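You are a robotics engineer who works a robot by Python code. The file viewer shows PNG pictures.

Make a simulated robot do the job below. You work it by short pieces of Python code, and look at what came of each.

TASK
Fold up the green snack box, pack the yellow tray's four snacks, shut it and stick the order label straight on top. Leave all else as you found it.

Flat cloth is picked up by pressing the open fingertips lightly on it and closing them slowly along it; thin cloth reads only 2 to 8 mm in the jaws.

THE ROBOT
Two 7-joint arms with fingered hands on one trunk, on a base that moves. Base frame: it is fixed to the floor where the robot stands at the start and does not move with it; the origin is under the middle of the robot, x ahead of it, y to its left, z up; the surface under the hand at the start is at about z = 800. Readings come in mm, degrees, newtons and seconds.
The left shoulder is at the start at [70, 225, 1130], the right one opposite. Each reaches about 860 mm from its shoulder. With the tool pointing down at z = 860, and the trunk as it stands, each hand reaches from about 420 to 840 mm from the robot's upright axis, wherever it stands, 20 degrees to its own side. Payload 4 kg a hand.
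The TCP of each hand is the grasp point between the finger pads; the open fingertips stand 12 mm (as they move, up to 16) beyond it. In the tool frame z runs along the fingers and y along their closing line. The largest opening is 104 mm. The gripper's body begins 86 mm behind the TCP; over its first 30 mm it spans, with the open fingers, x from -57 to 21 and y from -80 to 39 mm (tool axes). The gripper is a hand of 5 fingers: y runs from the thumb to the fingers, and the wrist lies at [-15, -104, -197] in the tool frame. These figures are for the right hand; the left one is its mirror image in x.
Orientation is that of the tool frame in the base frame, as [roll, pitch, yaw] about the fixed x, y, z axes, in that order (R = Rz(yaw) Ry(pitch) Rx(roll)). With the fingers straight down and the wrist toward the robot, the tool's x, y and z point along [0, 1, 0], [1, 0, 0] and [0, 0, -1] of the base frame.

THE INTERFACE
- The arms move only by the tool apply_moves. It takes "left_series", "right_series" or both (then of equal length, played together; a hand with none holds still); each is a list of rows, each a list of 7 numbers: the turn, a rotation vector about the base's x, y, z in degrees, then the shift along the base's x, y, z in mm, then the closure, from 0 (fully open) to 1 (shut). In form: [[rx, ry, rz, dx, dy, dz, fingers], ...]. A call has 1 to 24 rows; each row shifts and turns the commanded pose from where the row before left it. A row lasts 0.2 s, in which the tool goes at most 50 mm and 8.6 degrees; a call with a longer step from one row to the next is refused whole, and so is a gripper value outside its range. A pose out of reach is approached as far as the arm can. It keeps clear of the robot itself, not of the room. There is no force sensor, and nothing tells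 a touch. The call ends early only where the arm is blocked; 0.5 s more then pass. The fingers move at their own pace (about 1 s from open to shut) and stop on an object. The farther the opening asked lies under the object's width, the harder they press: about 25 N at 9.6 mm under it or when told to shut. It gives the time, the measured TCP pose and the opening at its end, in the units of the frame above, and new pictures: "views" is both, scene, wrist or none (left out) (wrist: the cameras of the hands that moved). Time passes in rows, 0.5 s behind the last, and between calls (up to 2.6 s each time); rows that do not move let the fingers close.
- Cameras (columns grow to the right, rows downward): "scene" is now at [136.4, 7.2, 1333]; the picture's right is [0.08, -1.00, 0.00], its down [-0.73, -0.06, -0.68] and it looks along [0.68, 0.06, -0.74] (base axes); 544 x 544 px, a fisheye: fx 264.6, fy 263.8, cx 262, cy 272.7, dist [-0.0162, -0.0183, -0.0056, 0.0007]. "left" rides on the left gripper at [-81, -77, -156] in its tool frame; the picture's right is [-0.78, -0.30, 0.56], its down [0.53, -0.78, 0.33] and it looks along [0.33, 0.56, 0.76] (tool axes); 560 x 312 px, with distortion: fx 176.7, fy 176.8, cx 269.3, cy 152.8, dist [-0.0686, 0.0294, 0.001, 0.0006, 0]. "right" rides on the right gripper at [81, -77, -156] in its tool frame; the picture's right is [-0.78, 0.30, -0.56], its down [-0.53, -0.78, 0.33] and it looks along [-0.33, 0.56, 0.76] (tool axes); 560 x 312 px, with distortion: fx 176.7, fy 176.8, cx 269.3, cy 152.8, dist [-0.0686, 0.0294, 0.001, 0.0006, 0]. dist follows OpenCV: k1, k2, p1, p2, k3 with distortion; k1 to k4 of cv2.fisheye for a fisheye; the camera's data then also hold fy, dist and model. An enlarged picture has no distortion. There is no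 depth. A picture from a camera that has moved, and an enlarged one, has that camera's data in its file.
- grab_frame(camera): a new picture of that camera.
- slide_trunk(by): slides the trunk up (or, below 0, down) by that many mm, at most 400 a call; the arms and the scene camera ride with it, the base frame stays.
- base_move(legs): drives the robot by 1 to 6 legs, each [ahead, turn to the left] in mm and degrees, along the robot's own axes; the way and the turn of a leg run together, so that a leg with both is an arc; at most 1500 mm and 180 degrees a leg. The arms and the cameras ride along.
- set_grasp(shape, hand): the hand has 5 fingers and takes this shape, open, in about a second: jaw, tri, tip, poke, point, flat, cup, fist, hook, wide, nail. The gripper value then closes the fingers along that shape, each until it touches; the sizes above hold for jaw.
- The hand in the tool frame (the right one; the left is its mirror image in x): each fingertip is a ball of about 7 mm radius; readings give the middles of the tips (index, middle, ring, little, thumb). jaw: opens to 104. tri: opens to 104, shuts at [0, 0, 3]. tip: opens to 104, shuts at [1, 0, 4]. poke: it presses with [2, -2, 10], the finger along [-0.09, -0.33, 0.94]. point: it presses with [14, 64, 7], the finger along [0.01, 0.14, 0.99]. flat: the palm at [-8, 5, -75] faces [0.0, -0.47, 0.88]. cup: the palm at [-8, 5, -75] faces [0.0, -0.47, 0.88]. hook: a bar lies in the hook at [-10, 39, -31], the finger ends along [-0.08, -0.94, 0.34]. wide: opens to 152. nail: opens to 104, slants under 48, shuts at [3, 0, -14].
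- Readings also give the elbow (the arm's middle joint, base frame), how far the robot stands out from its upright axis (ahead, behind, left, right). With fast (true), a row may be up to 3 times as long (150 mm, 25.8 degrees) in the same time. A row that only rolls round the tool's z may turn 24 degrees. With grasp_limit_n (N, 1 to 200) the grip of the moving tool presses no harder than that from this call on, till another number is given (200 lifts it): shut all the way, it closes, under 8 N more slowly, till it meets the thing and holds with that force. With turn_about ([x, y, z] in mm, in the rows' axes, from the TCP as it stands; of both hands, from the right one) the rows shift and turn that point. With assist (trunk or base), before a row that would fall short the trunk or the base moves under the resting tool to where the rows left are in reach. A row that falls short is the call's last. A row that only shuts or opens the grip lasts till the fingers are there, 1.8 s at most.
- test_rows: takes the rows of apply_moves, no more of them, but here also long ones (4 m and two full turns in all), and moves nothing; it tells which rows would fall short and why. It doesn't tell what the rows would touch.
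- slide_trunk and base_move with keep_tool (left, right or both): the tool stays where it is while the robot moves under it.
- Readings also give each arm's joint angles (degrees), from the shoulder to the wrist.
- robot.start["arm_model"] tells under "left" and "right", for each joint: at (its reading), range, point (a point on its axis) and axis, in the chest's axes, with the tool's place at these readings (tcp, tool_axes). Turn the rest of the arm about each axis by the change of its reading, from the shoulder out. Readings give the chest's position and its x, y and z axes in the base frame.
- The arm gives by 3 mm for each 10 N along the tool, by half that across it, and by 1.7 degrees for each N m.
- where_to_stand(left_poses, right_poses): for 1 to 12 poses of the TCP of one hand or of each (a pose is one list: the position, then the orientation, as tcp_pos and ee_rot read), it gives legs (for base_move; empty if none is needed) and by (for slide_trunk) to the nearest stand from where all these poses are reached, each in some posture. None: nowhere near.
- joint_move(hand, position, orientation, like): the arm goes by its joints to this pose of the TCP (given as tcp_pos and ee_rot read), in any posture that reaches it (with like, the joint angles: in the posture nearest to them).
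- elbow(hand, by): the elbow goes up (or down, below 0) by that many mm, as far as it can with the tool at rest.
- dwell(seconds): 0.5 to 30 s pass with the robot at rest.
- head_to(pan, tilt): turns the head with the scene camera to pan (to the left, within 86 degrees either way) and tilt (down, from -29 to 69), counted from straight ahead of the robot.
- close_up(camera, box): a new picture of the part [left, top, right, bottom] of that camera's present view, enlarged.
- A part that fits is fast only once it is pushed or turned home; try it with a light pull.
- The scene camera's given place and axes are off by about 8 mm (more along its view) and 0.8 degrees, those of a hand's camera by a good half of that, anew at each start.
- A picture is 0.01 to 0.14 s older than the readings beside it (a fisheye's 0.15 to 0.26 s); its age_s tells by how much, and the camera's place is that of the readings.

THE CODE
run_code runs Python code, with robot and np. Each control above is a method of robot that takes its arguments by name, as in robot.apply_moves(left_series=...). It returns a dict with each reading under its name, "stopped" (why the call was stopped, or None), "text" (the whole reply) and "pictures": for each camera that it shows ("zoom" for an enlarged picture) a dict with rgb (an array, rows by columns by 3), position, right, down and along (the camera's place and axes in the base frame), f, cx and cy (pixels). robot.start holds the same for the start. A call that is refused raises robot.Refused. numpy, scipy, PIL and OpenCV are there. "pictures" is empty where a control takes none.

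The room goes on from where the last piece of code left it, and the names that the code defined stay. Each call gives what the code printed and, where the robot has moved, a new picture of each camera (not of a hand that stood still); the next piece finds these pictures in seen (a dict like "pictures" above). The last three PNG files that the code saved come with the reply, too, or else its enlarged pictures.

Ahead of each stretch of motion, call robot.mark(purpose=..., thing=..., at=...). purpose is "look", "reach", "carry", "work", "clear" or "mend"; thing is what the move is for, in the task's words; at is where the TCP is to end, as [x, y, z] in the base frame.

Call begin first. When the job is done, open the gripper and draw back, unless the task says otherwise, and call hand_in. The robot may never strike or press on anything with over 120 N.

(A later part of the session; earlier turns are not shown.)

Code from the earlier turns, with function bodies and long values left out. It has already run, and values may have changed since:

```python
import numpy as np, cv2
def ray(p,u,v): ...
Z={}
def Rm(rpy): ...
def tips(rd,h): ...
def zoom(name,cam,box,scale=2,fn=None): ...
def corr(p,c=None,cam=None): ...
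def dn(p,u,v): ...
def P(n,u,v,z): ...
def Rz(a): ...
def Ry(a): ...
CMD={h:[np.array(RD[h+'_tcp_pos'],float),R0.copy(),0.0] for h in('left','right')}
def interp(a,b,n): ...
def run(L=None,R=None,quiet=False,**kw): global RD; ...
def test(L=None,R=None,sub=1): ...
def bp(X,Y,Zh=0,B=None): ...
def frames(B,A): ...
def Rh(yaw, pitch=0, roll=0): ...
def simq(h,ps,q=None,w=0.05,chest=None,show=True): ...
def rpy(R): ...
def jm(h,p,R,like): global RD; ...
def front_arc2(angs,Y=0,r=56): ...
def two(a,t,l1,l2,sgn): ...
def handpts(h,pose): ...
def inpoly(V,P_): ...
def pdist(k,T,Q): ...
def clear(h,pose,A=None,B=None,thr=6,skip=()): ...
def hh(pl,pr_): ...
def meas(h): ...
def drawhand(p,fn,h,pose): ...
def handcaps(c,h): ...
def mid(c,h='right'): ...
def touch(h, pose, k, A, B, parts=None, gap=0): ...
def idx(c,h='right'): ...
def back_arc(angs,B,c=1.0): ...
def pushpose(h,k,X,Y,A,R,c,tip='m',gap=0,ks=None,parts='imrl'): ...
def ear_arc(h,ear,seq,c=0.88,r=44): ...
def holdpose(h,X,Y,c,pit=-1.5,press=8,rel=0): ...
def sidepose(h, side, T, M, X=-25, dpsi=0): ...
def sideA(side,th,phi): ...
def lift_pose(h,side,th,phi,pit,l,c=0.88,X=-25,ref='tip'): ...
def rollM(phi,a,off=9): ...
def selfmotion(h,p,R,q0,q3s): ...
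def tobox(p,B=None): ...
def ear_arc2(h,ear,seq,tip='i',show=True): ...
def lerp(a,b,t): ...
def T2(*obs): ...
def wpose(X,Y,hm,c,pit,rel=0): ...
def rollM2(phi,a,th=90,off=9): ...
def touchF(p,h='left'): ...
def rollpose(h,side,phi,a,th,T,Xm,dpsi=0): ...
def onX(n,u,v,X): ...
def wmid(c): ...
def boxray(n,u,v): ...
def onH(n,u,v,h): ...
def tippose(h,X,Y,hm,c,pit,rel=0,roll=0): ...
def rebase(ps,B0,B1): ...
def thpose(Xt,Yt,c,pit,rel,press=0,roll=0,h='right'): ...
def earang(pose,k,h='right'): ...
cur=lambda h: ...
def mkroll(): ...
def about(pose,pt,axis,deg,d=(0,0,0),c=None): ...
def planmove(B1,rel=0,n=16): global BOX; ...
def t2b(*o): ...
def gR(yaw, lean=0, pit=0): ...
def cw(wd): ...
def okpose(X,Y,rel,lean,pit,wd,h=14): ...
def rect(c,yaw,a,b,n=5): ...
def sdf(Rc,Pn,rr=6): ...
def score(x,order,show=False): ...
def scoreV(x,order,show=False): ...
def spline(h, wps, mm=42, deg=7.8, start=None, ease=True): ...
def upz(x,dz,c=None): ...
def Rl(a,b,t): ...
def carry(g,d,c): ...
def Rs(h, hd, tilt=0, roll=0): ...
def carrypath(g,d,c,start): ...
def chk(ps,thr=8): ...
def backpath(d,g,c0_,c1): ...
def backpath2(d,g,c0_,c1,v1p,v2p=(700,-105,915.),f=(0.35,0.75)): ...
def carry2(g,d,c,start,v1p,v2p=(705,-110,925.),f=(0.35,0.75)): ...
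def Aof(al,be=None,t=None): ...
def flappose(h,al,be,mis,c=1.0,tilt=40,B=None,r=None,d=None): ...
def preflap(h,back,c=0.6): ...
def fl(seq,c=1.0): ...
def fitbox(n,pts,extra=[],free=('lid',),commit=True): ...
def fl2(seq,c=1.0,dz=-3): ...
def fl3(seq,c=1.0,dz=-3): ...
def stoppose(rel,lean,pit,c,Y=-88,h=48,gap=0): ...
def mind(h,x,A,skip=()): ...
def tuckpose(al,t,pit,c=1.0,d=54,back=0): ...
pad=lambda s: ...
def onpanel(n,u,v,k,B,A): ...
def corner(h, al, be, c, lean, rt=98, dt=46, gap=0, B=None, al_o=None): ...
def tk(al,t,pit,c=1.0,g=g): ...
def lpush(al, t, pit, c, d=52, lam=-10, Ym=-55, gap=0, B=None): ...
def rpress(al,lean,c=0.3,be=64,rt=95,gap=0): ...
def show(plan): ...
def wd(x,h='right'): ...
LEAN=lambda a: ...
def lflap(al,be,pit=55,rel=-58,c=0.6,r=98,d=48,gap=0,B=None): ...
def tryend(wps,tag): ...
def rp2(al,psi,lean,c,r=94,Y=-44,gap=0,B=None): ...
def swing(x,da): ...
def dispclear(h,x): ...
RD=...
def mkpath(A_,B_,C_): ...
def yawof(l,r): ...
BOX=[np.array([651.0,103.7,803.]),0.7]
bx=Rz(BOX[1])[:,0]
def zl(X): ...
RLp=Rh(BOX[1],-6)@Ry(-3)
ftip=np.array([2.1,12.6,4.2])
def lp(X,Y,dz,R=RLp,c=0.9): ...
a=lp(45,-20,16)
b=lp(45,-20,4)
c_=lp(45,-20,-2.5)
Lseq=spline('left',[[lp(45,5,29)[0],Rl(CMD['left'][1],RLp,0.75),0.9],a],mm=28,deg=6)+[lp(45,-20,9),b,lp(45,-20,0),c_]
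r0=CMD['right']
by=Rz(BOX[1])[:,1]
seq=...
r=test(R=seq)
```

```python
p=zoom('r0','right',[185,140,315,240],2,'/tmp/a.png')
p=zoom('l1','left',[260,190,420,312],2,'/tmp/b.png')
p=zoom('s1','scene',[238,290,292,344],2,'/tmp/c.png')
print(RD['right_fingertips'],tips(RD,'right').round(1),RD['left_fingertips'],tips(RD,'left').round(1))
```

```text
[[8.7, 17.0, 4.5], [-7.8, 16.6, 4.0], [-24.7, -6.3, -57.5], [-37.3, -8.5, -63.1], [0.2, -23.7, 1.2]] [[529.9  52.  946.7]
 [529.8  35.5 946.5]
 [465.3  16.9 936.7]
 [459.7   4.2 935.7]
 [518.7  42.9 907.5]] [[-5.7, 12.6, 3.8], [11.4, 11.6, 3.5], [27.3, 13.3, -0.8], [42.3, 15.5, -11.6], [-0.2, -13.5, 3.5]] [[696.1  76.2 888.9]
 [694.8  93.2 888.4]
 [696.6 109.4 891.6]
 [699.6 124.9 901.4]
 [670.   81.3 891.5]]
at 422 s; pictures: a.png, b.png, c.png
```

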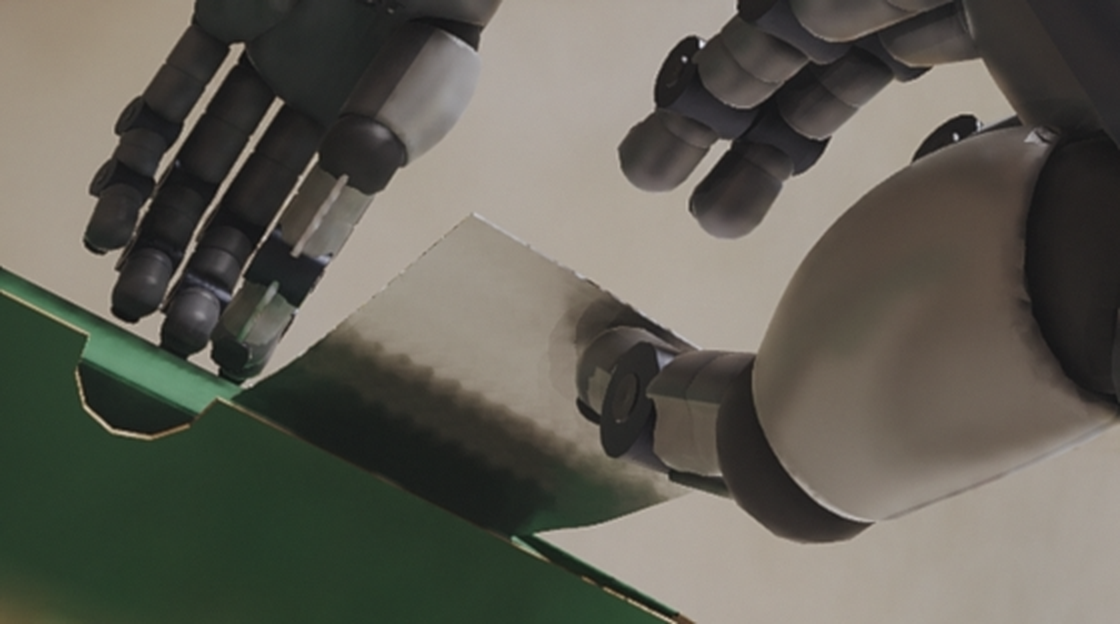

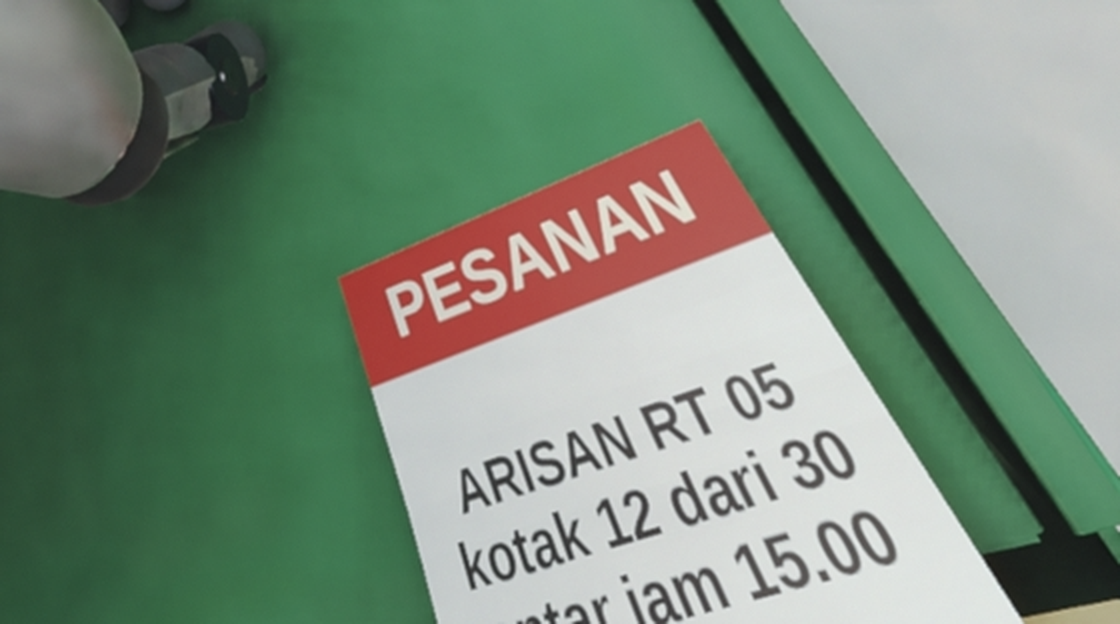

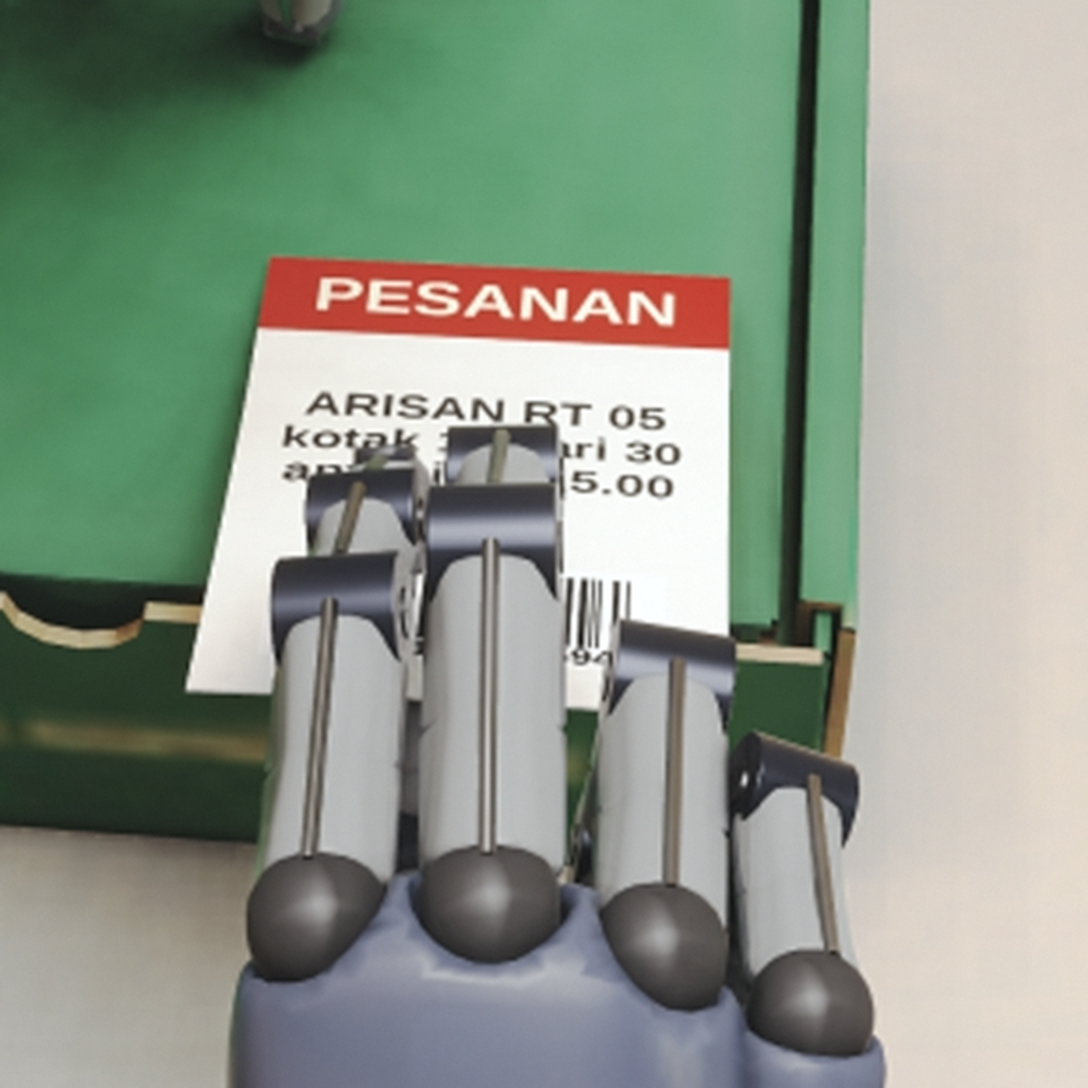

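```python
L4={'bl':P('s0',264,276,882),'br':P('s0',921,312,882),'fl':P('s0',151,667,877),'fr':P('s0',906,720,877)}
print('lid yaw',yawof(L4['bl'],L4['br']),yawof(L4['fl'],L4['fr']));cen=sum(L4.values())/4;print(cen)
BOX=[np.array([cen[0]+0.4,cen[1],803.]),(yawof(L4['bl'],L4['br'])+yawof(L4['fl'],L4['fr']))/2];bx=Rz(BOX[1])[:,0];by=Rz(BOX[1])[:,1]
C={'TL':T2(('s1',269,257),('l1',338,276)),'TR':T2(('s1',729,278),('l1',701,120)),'BL':T2(('s1',186,691),('r0',474,213))}
for k,v in C.items(): print(k,v[0].round(1),v[1],tobox(v[0]).round(1))
print(yawof(P('s1',269,257,880),P('s1',729,278,880)),tobox(P('s1',269,257,880)),tobox(P('s1',729,278,880)))
pm=np.array(RD['right_tcp_pos']);Rr=Rm(RD['right_ee_rot'])
print('BL in tool',(C['BL'][0]-pm)@Rr,'thumb',tobox(tips(RD,'right')[4]))
# left edge of the label in the right camera, cut with the plane of that edge
q=corr(Z['r0']);yl=C['BL'][0]@Rr[:,0]
for uv in[(474,213),(400,272),(328,332),(243,388)]:
    d=ray(q,*dn(Z['r0'],*uv));X=q['position']+d*(yl-q['position']@Rr[:,0])/(d@Rr[:,0]);print(tobox(X).round(1))
```

```text
lid yaw 0.16206057252016684 -0.1923289456832836
[633.62210889 103.05704573 879.5       ]
TL [624.1  82.1 876.2] [0.2, 0.2] [ -9.9 -20.9  73.2]
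TR [625.5   5.6 876.4] [0.1, 0.1] [ -8.5 -97.5  73.4]
BL [515.2  79.  919.2] [0.2, 0.2] [-118.8  -24.1  116.2]
1.1976918714130398 [-12.83769654 -21.60516705  77.        ] [-11.23375447 -97.36655419  77.        ]
BL in tool [ 36.23259107 -12.56356777  -3.75893683] thumb [-115.33702145  -60.13995886  104.54824986]
[-118.1  -24.1  116.4]
[-94.1 -23.6 106.8]
[-66.6 -23.   94.9]
[-15.2 -21.8  79.5]
at 422 s; pictures: none, as the robot has not moved
```

```python
BOX[1]=0.0;bx=Rz(BOX[1])[:,0];by=Rz(BOX[1])[:,1]
NEt=np.array([-1.8,-12.6,-3.8]);r0=CMD['right'];err=np.array([-2.0,1.0,0.2])
def rne(X,Y,h,pit,dyaw=-1.3):
    R=Rz(dyaw)@Rz(1.3)@Ry(78-pit)@Rz(-1.3)@r0[1];return [bp(X,Y,h)-R@NEt-err,R,0.8]
print(tobox(np.array(RD['right_tcp_pos'])+Rm(RD['right_ee_rot'])@NEt))
A_=rne(-116,-60,133,85,-0.4);B_=rne(-50,-21,138,88);C_=rne(-44.5,-20,128,88);D_=rne(-51.2,-20,107.5,64)
Rseq=spline('right',[A_,B_,C_],mm=18,deg=5)+interp(C_,D_,5)
print([clear('right',[x[0],x[1],0.68],thr=9) for x in Rseq])
RLq=Rh(-40,2)@Ry(-3)
def lq(X,Y,dz,R=RLq):
    p=bp(X,Y,0);p[2]=zl(X)+7+dz;return [p-R@ftip-[-0.8,2.0,1.2],R,0.9]
for t in [[-6.4,12.3,4.2],[10.6,12.9,4.2],[27.3,13.3,-0.8],[-0.2,-13.5,3.5]]: print((RLq@(np.array(t)-ftip)).round(1))
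LW2=lq(46,42,42);l0=CMD['left']
Lseq=spline('left',[[l0[0]+[0,2,14],l0[1],0.9],LW2],mm=20,deg=6)
D68=[D_[0],D_[1],0.76]
for X,Y,dz in[(46,42,42),(38,-22,25),(38,-22,0),(30,-22,0)]: print(hh(lq(X,Y,dz),D68))
print([hh(l,[r[0],r[1],0.76]) for l,r in zip(Lseq+[LW2]*12,Rseq)])
simq('left',Lseq[::2]+[LW2,lq(38,-22,0),lq(-45,-22,0)]);
r=test(L=Lseq,R=Rseq)
```

```text
[-117.95045208  -62.09053741  116.44523247]
['', '', '', '', '', '', '', '', '', '', '', '']
[-5.7 -6.3  0.4]
[ 5.7  6.3 -0.4]
[16.8 19.1  3.7]
[-21.5  15.1  -0.1]
i3-i3 70
t1-i3 21
t0-i3 18
t0-i2 11
['flange-i3 110', 'cam-m2 105', 't0-i3 92', 't0-i3 79', 't0-i3 67', 't0-i3 59', 't1-i3 62', 't1-i3 74', 't1-i3 73', 't1-i3 73', 'i3-i3 72', 'i3-i3 70']
0 [ 58.  25. -62.  91.  37. -81.  55.] 0.0 [ 411.  349. 1056.]
1 [ 58.  30. -61.  93.  43. -75.  43.] 0.0 [ 402.  373. 1062.]
2 [ 58.  35. -59.  95.  51. -69.  29.] 0.0 [ 389.  399. 1068.]
3 [ 57.  40. -57.  95.  61. -64.  13.] 0.0 [ 373.  423. 1073.]
4 [ 56.  42. -56.  95.  67. -62.   3.] 0.0 [ 363.  435. 1075.]
5 [ 53.  35. -60.  94.  57. -59.  11.] 0.0 [ 377.  397. 1048.]
6 [ 46.  42. -59. 112.  49. -62.  22.] 0.0 [ 338.  432. 1037.]
every row is in reach
left fingertips at the last pose, as now bent (base frame): [[675.0, 138.0, 930.0], [685.0, 152.0, 929.0], [696.0, 164.0, 932.0], [708.0, 175.0, 943.0], [659.0, 160.0, 930.0]]
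right fingertips at the last pose, as now bent (base frame): [[602.0, 94.0, 933.0], [602.0, 77.0, 933.0], [538.0, 60.0, 938.0], [532.0, 49.0, 940.0], [585.0, 85.0, 899.0]]
at 422 s; pictures: scene
```

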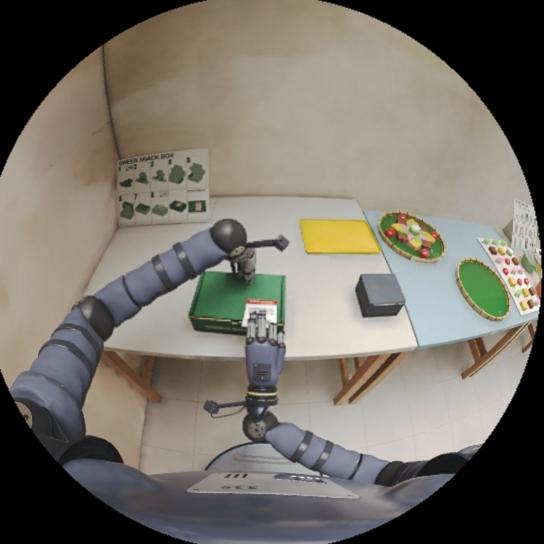

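```python
B2=rne(-46,-20,135,88)
Rseq=spline('right',[A_,B2],mm=16,deg=4)
robot.mark(purpose='mend',thing='order label',at=[float(v) for v in D_[0]])
run(L=Lseq,R=Rseq)
print(RD['right_fingertips'])
p=zoom('s0','scene',[180,245,300,365],2,'/tmp/a.png')
p=zoom('l0','left',[240,80,560,312],2,'/tmp/b.png')
p=zoom('r0','right',[150,130,330,270],2,'/tmp/c.png')
```

```text
left tcp [669.4 152.7 932.7] err [-0.5  2.9  0.3] rot err [-0.1 -0.4  0. ] w 9.7 elbow [363.8, 441.0, 1084.5] q [56.5, 43.5, -57.2, 95.6, 67.3, -60.4, 3.9]
right tcp [591.9  85.8 950.3] err [-2.4  1.9  0. ] rot err [-0.2  0.3  0.1] w 21.1 elbow [238.6, -198.7, 891.3] q [14.5, -1.4, -62.8, 78.4, 62.7, 68.9, -69.8]
[[8.7, 17.0, 4.5], [-7.8, 16.6, 4.0], [-25.2, -7.1, -55.3], [-36.8, -8.3, -62.6], [-0.6, -20.2, 2.4]]
at 424 s; pictures: scene, right, left, a.png, b.png, c.png
```

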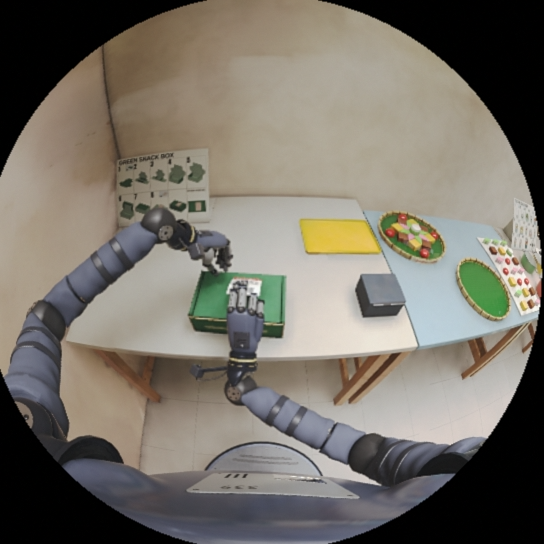

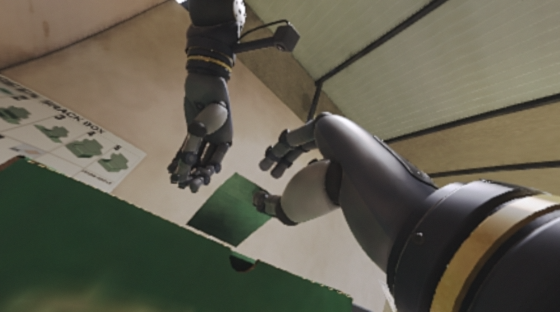

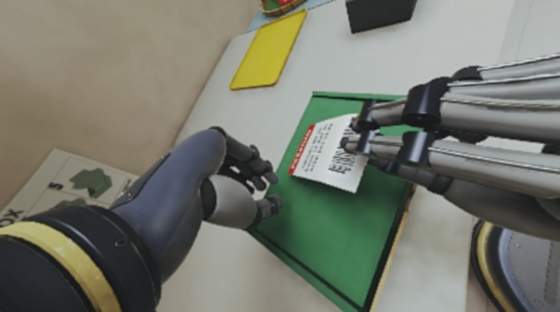

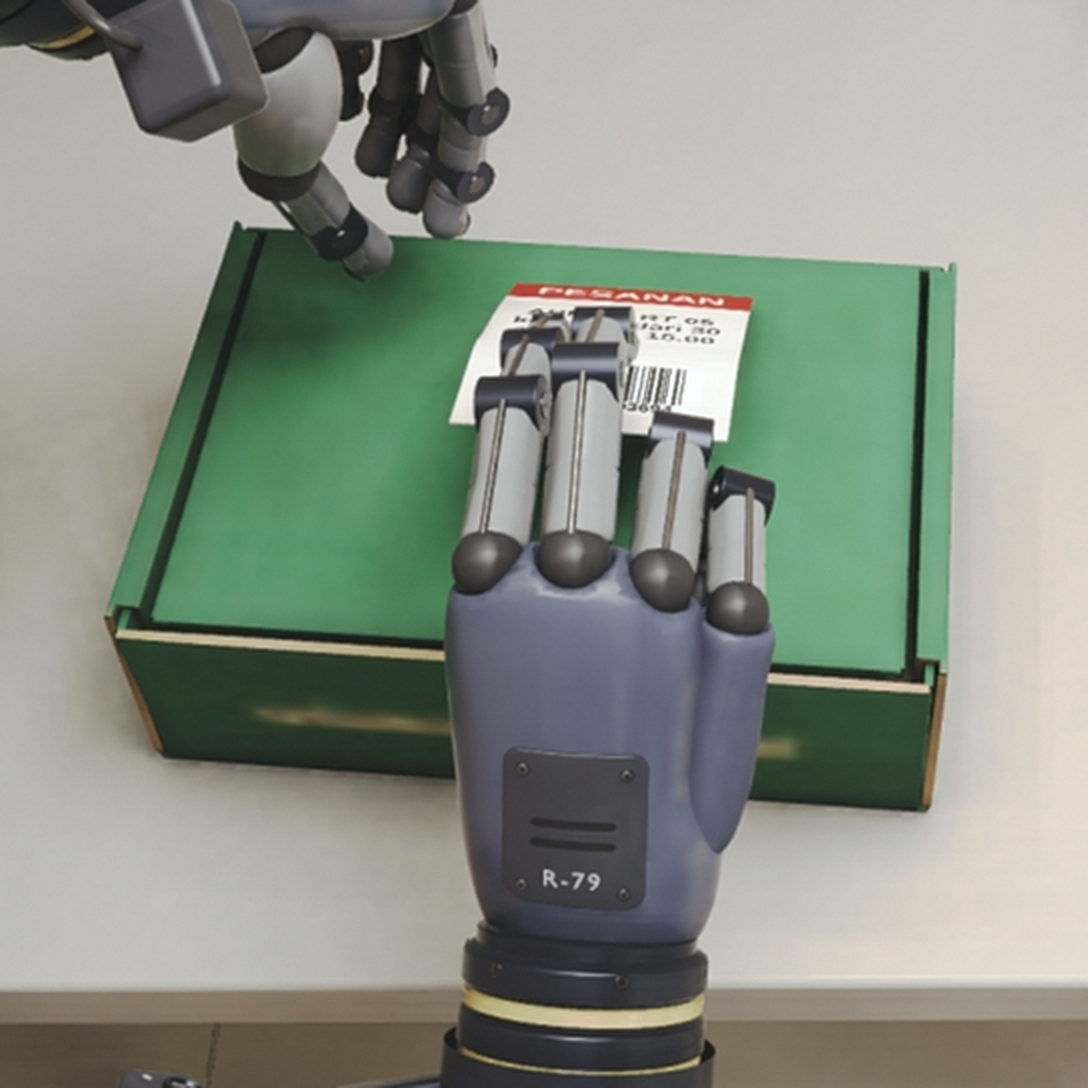

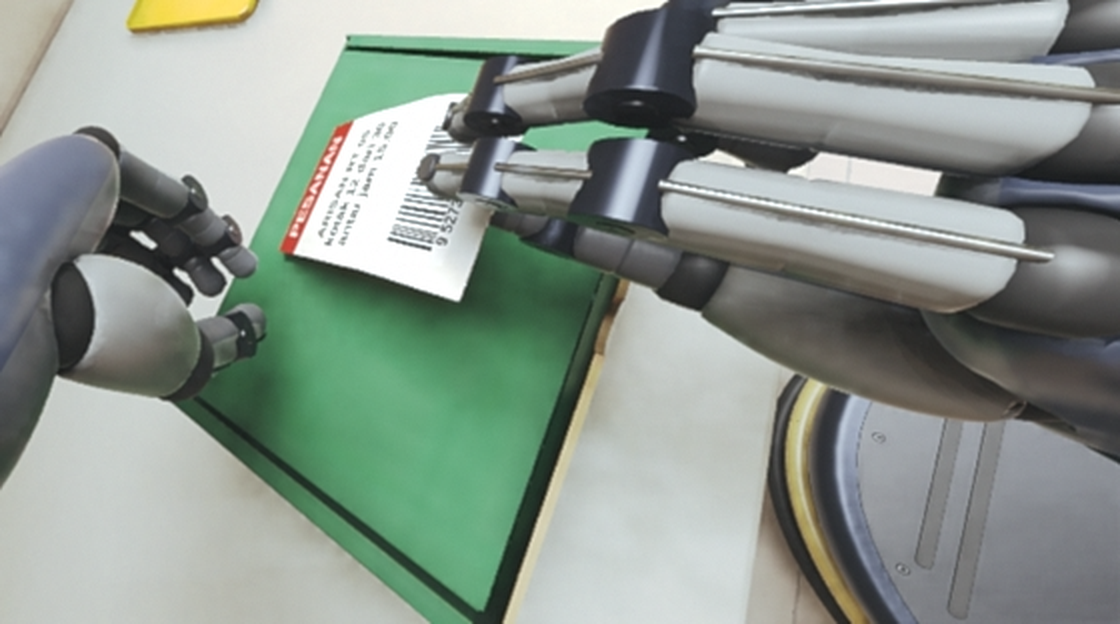

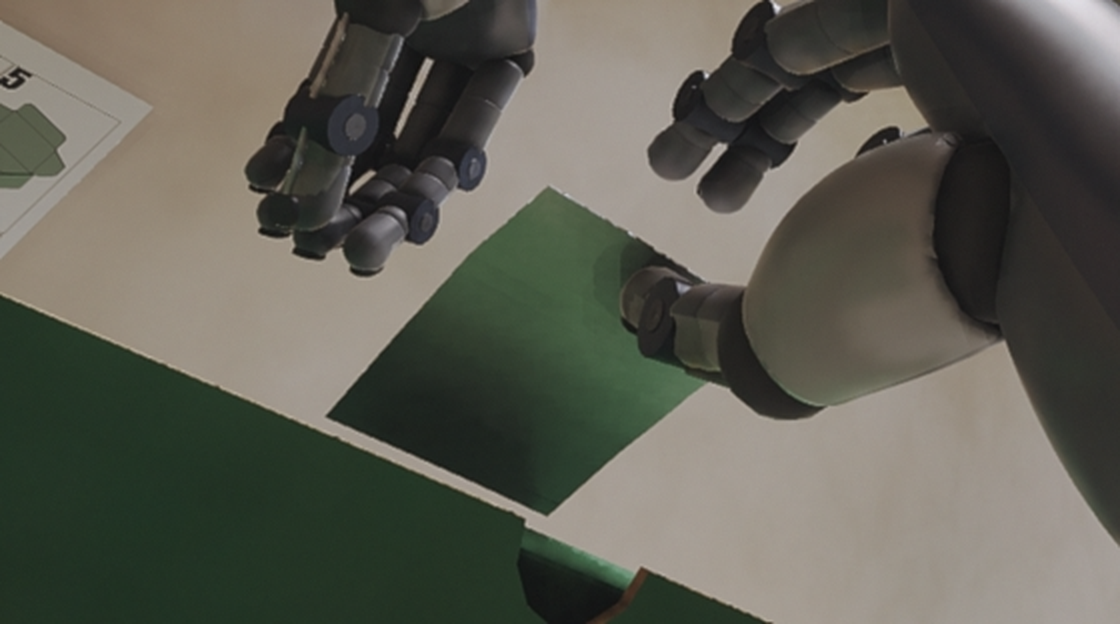

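```python
C={'TL':T2(('s0',515,282),('l0',278,249),('r0',327,416)),'TR':T2(('s0',752,297),('l0',336,126),('r0',548,516)),'BL':T2(('s0',448,422),('l0',460,302),('r0',549,186))}
C['BR']=(P('s0',727,441,C['BL'][0][2]),0)
for k,v in C.items(): print(k,v[0].round(1),v[1],tobox(v[0]).round(1))
zt=(C['TL'][0][2]+C['TR'][0][2])/2
print('far',yawof(C['TL'][0],C['TR'][0]),yawof(P('s0',515,282,zt),P('s0',752,297,zt)),'near',yawof(P('s0',448,422,C['BL'][0][2]),C['BR'][0]))
L4={'bl':P('s0',266,228,882),'br':P('s0',919,267,882),'fl':P('s0',153,620,877),'fr':P('s0',903,673,877)}
for k,v in L4.items(): print(k,tobox(v).round(1))
print('lid yaw',yawof(L4['bl'],L4['br']),yawof(L4['fl'],L4['fr']))
pm=np.array(RD['right_tcp_pos']);Rr=Rm(RD['right_ee_rot']);print('BL in tool',(C['BL'][0]-pm)@Rr)
```

```text
TL [686.5 124.5 889.2] [0.8, 0.9, 0.5] [52.5 21.4 86.2]
TR [687.4  49.3 887.8] [0.9, 1.0, 0.5] [ 53.4 -53.7  84.8]
BL [587.9 123.4 941.2] [0.6, 0.8, 0.6] [-46.1  20.3 138.2]
BR [586.6  47.5 941.2] 0 [-47.4 -55.6 138.2]
far 0.6361073443151105 -0.386660962669228 near -0.4415885061510445
bl [ 75.4 108.6  79. ]
br [  74.6 -106.8   79. ]
fl [-74.7 107.4  74. ]
fr [ -75.5 -106.9   74. ]
lid yaw -0.1963856511159483 -0.20353604745810838
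BL in tool [37.61945889 -9.11917852 -3.52889445]
at 424 s; pictures: none, as the robot has not moved
```

```python
NEt=np.array([-0.4,-8.6,-3.5]);err=np.array([-1.8,1.5,0.0])
C_=rne(-43.3,-20,131,88,-1.4);D_=rne(-51.0,-20,107,64,-1.4)
Rseq=interp(CMD['right'],C_,2)+interp(C_,D_,6)
print(clear('right',[D_[0],D_[1],0.76],thr=14))
robot.mark(purpose='mend',thing='order label',at=[float(v) for v in D_[0]])
run(R=Rseq)
print(RD['right_fingertips'])
p=zoom('s0','scene',[180,245,300,365],2,'/tmp/a.png')
p=zoom('l0','left',[250,100,430,230],2,'/tmp/b.png')
p=zoom('r0','right',[150,130,330,270],2,'/tmp/c.png')
```

```text
F:t1(in)9,t2(in)12 | lid:t1(out)9,t2(out)11 | tuck:t1(out)10,t2(out)12
left tcp [669.2 152.6 932.9] err [-0.7  2.8  0.5] rot err [-0.1 -0.4  0. ] w 9.7 elbow [363.8, 441.0, 1084.5] q [56.5, 43.4, -57.3, 95.6, 67.3, -60.5, 4.1]
right tcp [589.7  83.3 915.7] err [-2.   1.4 -0.5] rot err [-0.4  0.   0. ] w 20.8 elbow [209.6, -199.6, 885.8] q [8.6, -1.8, -58.8, 92.0, 88.4, 58.8, -93.1]
[[8.7, 17.0, 4.5], [-7.8, 16.6, 4.0], [-25.2, -7.1, -55.3], [-36.8, -8.3, -62.6], [-1.3, -20.4, 3.4]]
at 426 s; pictures: scene, right, a.png, b.png, c.png
```

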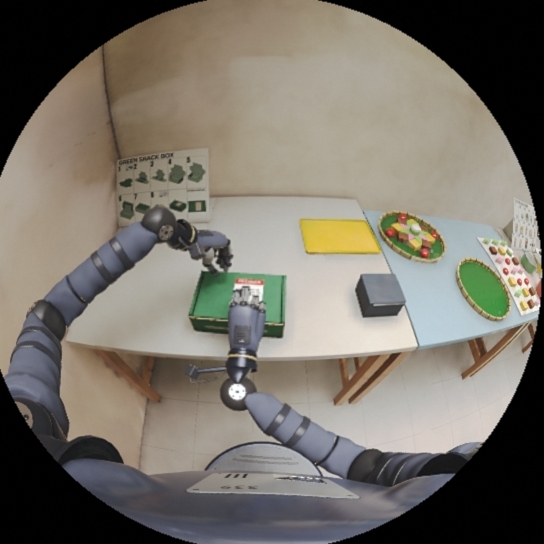

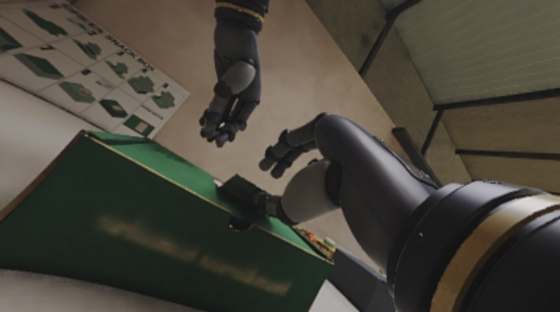

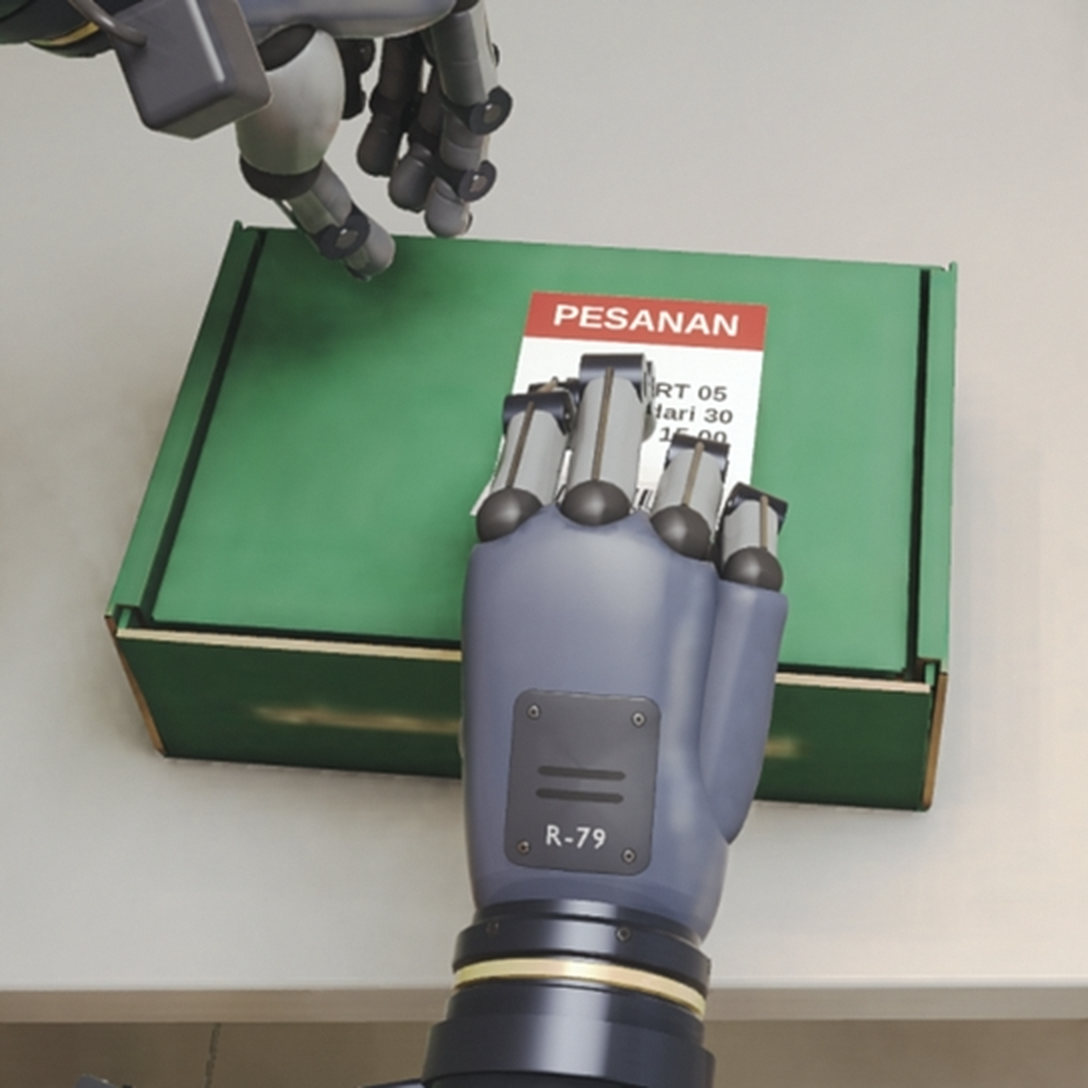

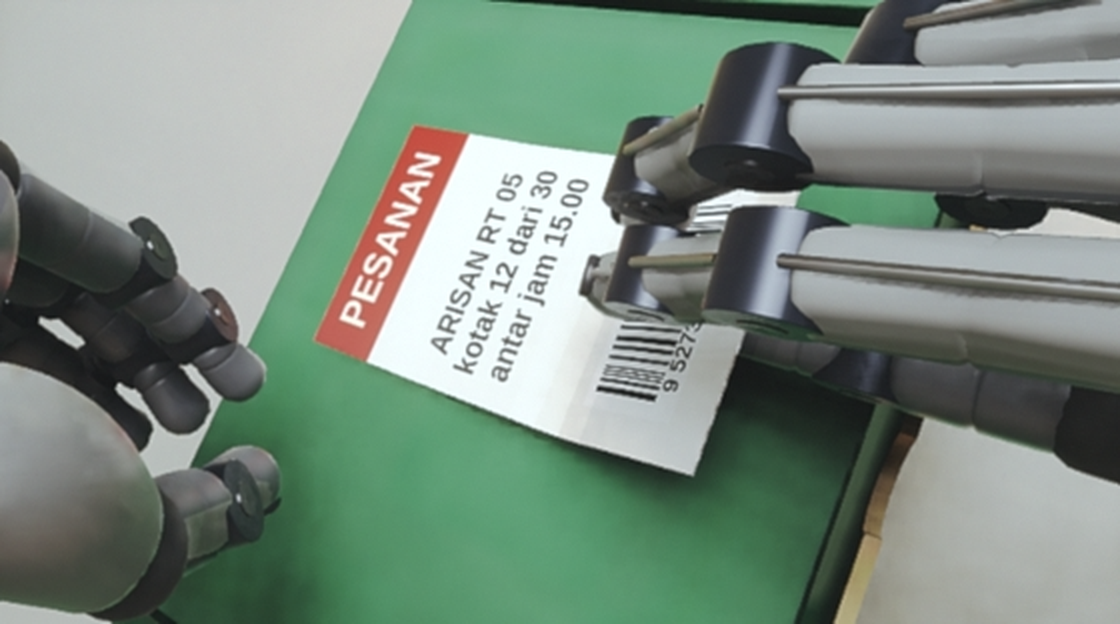

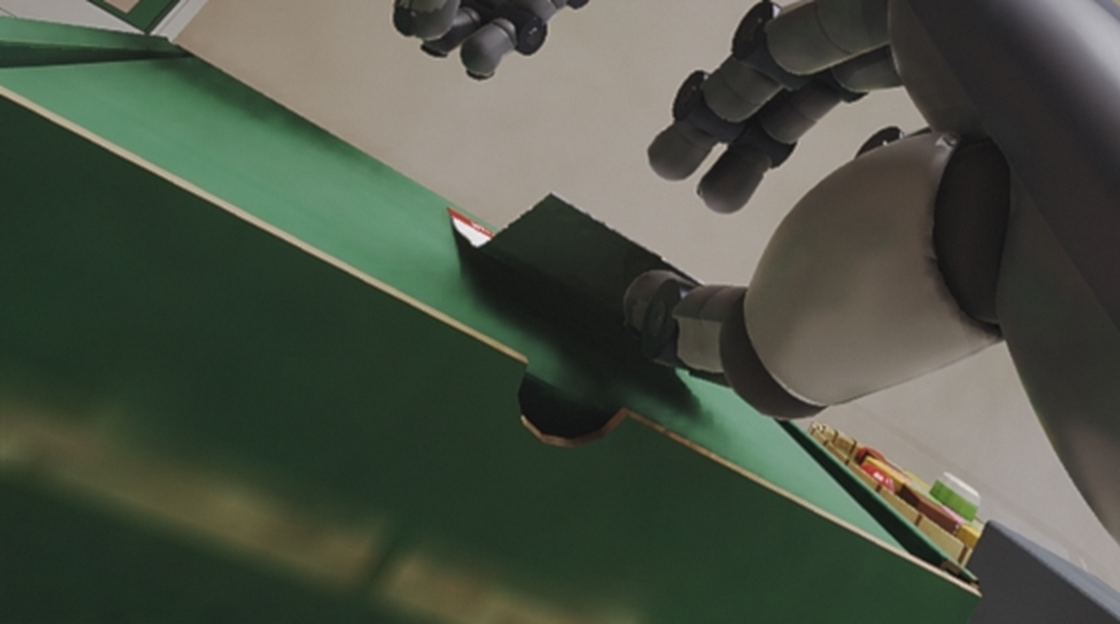

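```python
C={'TL':T2(('s0',533,291),('l0',314,340),('r0',447,208)),'BL':T2(('s0',471,514),('l0',692,476),('r0',552,193))}
for k,v in C.items(): print(k,v[0].round(1),v[1],tobox(v[0]).round(1))
zt=C['TL'][0][2];a,b=P('s0',533,291,zt),P('s0',767,305,zt);print(tobox(a).round(1),tobox(b).round(1),yawof(a,b))
print('left cam: far edge',yawof(P('l0',314,340,zt),P('l0',413,125,zt)),'lid back edge',yawof(P('l0',250,341,882),P('l0',412,2,882)))
seq=spline('left',[lq(40,-12,24),lq(38,-22,11)],mm=24)+[lq(38,-22,5),lq(38,-22,1),lq(38,-22,-2.5)]
print([hh(x,[CMD['right'][0],CMD['right'][1],0.8]) for x in seq])
```

```text
TL [689.9 120.1 880.5] [0.2, 0.3, 0.4] [55.9 17.  77.5]
BL [582.5 119.9 906.1] [0.3, 0.1, 0.3] [-51.5  16.9 103.1]
[55.6 16.9 77.5] [ 55.5 -58.8  77.5] -0.10912344838550717
left cam: far edge 0.3870888562369251 lid back edge 0.11114118046075222
['t1-i3 61', 't1-i3 45', 't1-i3 33', 't1-i3 23', 't1-i3 23', 't1-i3 22', 't1-i3 22']
at 426 s; pictures: none, as the robot has not moved
```

```python
seq=spline('left',[lq(40,-12,24),lq(38,-22,11)],mm=24)+[lq(38,-22,5),lq(38,-22,1),lq(38,-22,-2),lq(38,-22,-3.5)]
robot.mark(purpose='work',thing='order label',at=[float(v) for v in seq[-1][0]])
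run(L=seq)
print(RD['left_fingertips'],[tobox(t).round(1) for t in tips(RD,'left')])
p=zoom('s0','scene',[180,245,300,365],2,'/tmp/a.png')
p=zoom('l0','left',[230,110,430,270],2,'/tmp/b.png')
p=zoom('r0','right',[170,140,310,250],2,'/tmp/c.png')
```

```text
left tcp [661.5  86.9 892.4] err [-0.4  1.1  5.9] rot err [-0.1 -0.3 -0.1] w 10.2 elbow [380.1, 405.0, 1056.5] q [54.6, 35.6, -62.0, 94.5, 57.4, -57.8, 12.0]
right tcp [589.5  83.3 915.8] err [-2.2  1.4 -0.4] rot err [-0.4 -0.2  0.1] w 20.6 elbow [210.3, -194.4, 885.6] q [8.6, -1.8, -58.8, 91.9, 88.2, 58.8, -92.9]
[[-5.7, 12.6, 3.8], [11.4, 11.6, 3.5], [27.3, 13.3, -0.8], [42.3, 15.5, -11.6], [-0.2, -13.5, 3.5]] [array([ 33.4, -28.9,  86.4]), array([ 43.7, -15.2,  85.8]), array([55.2, -3.8, 89.4]), array([66.6,  6.9, 99.5]), array([17. , -7.8, 85.4])]
at 428 s; pictures: scene, left, a.png, b.png, c.png
```

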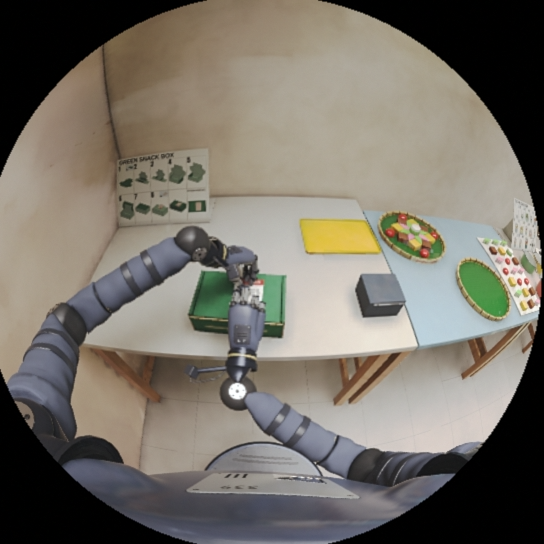

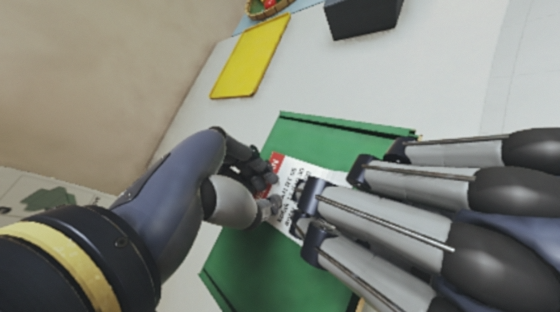

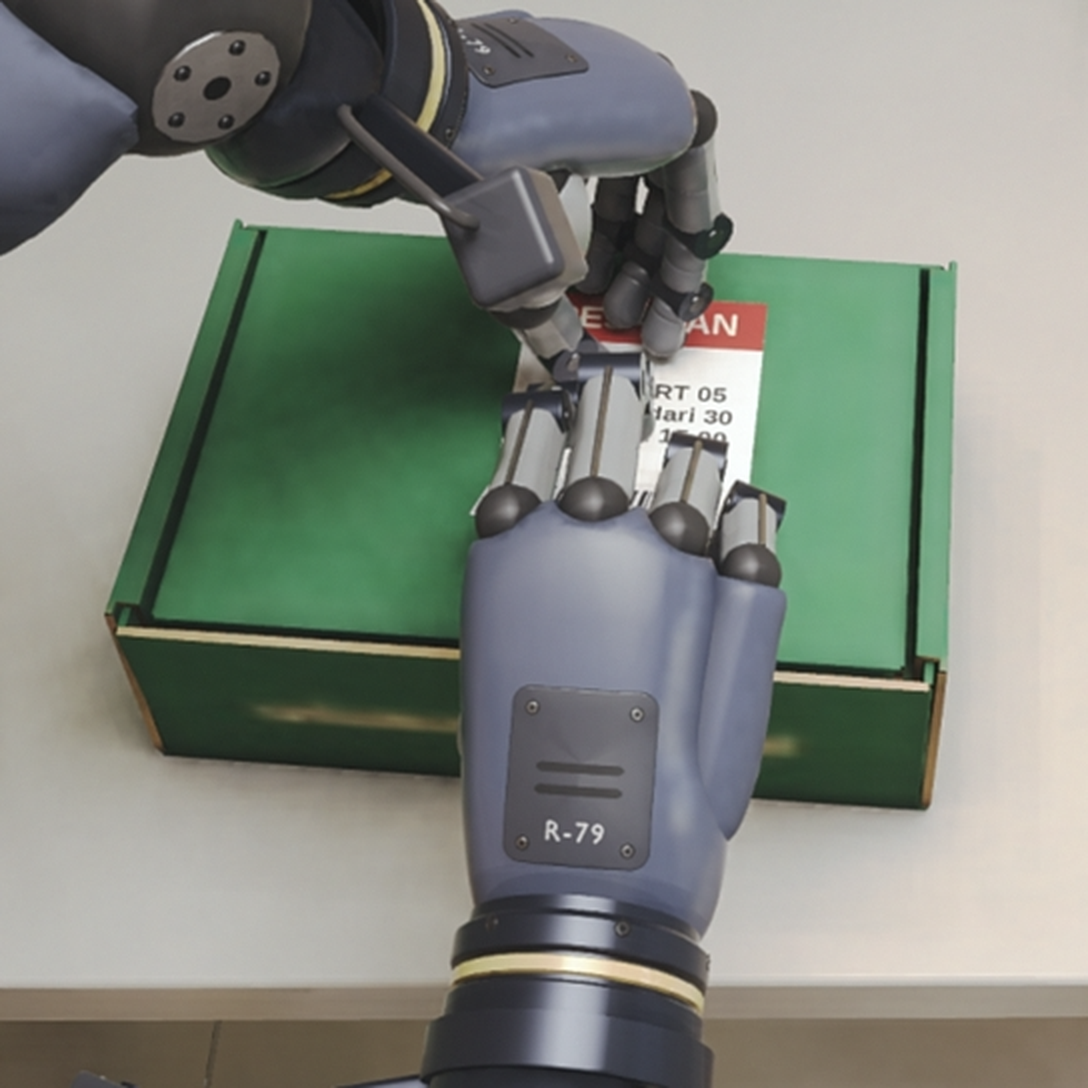

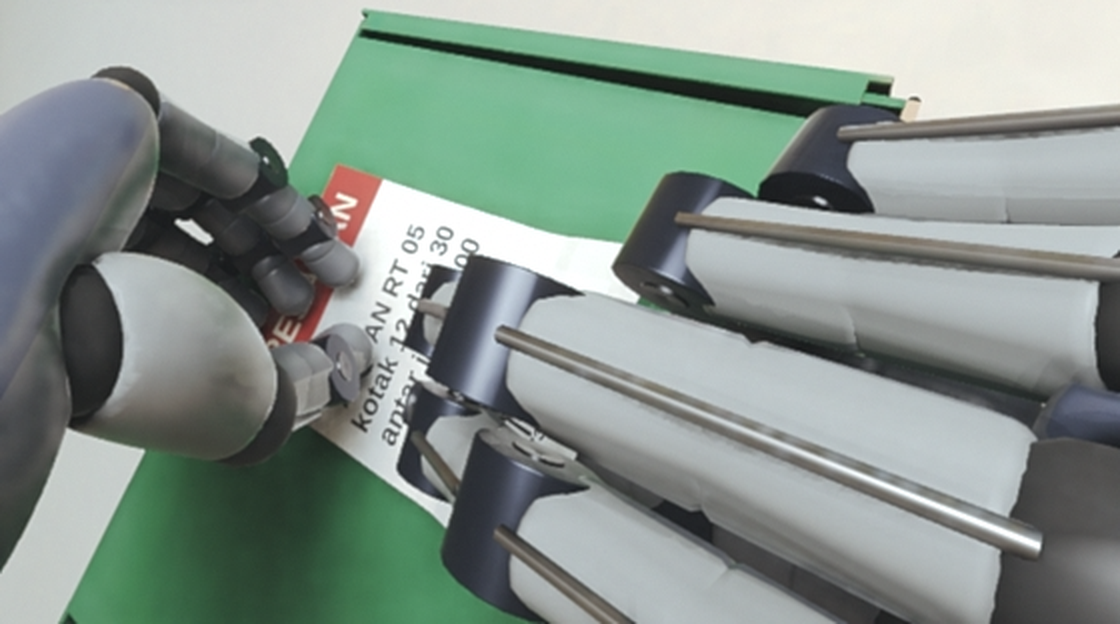

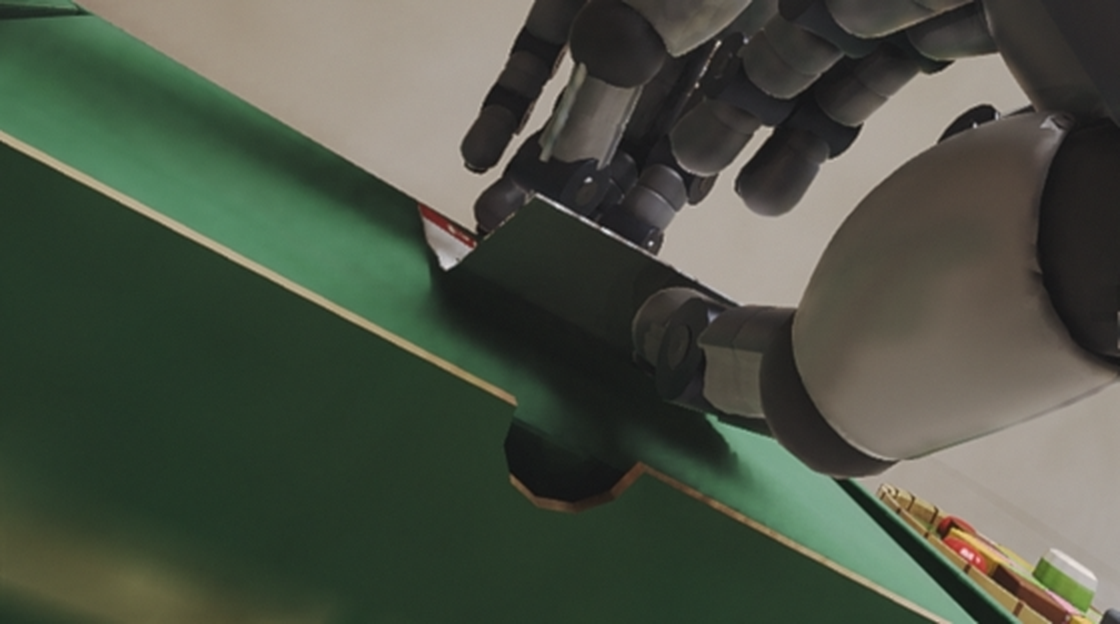

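```python
r0=CMD['right']
seq=[[r0[0]+bx*a+[0,0,u],r0[1],0.8] for a,u in[(-2,0),(-5,0.5),(-9,1),(-13,2)]]
robot.mark(purpose='clear',thing='order label',at=[float(v) for v in r0[0]+bx*-70+[0,-30,25]])
run(R=seq)
print(RD['right_fingertips'])
p=zoom('s0','scene',[180,245,300,365],2,'/tmp/a.png')
p=zoom('l0','left',[230,110,430,270],2,'/tmp/b.png')
p=zoom('r0','right',[170,140,310,250],2,'/tmp/c.png')
```

```text
left tcp [662.   85.1 892.1] err [ 0.1 -0.7  5.6] rot err [-0.3 -0.3 -0.1] w 10.0 elbow [380.1, 405.0, 1056.5] q [54.6, 35.6, -61.9, 94.4, 57.6, -57.7, 11.9]
right tcp [576.2  82.2 917.2] err [-2.5  0.3 -1. ] rot err [-0.3 -0.1  0.2] w 20.0 elbow [199.3, -201.3, 880.8] q [7.0, -1.4, -59.5, 94.0, 87.5, 59.4, -94.0]
[[8.7, 17.0, 4.5], [-7.8, 16.6, 4.0], [-25.2, -7.1, -55.3], [-36.8, -8.3, -62.6], [-0.5, -18.4, 2.3]]
at 430 s; pictures: scene, right, a.png, b.png, c.png
```

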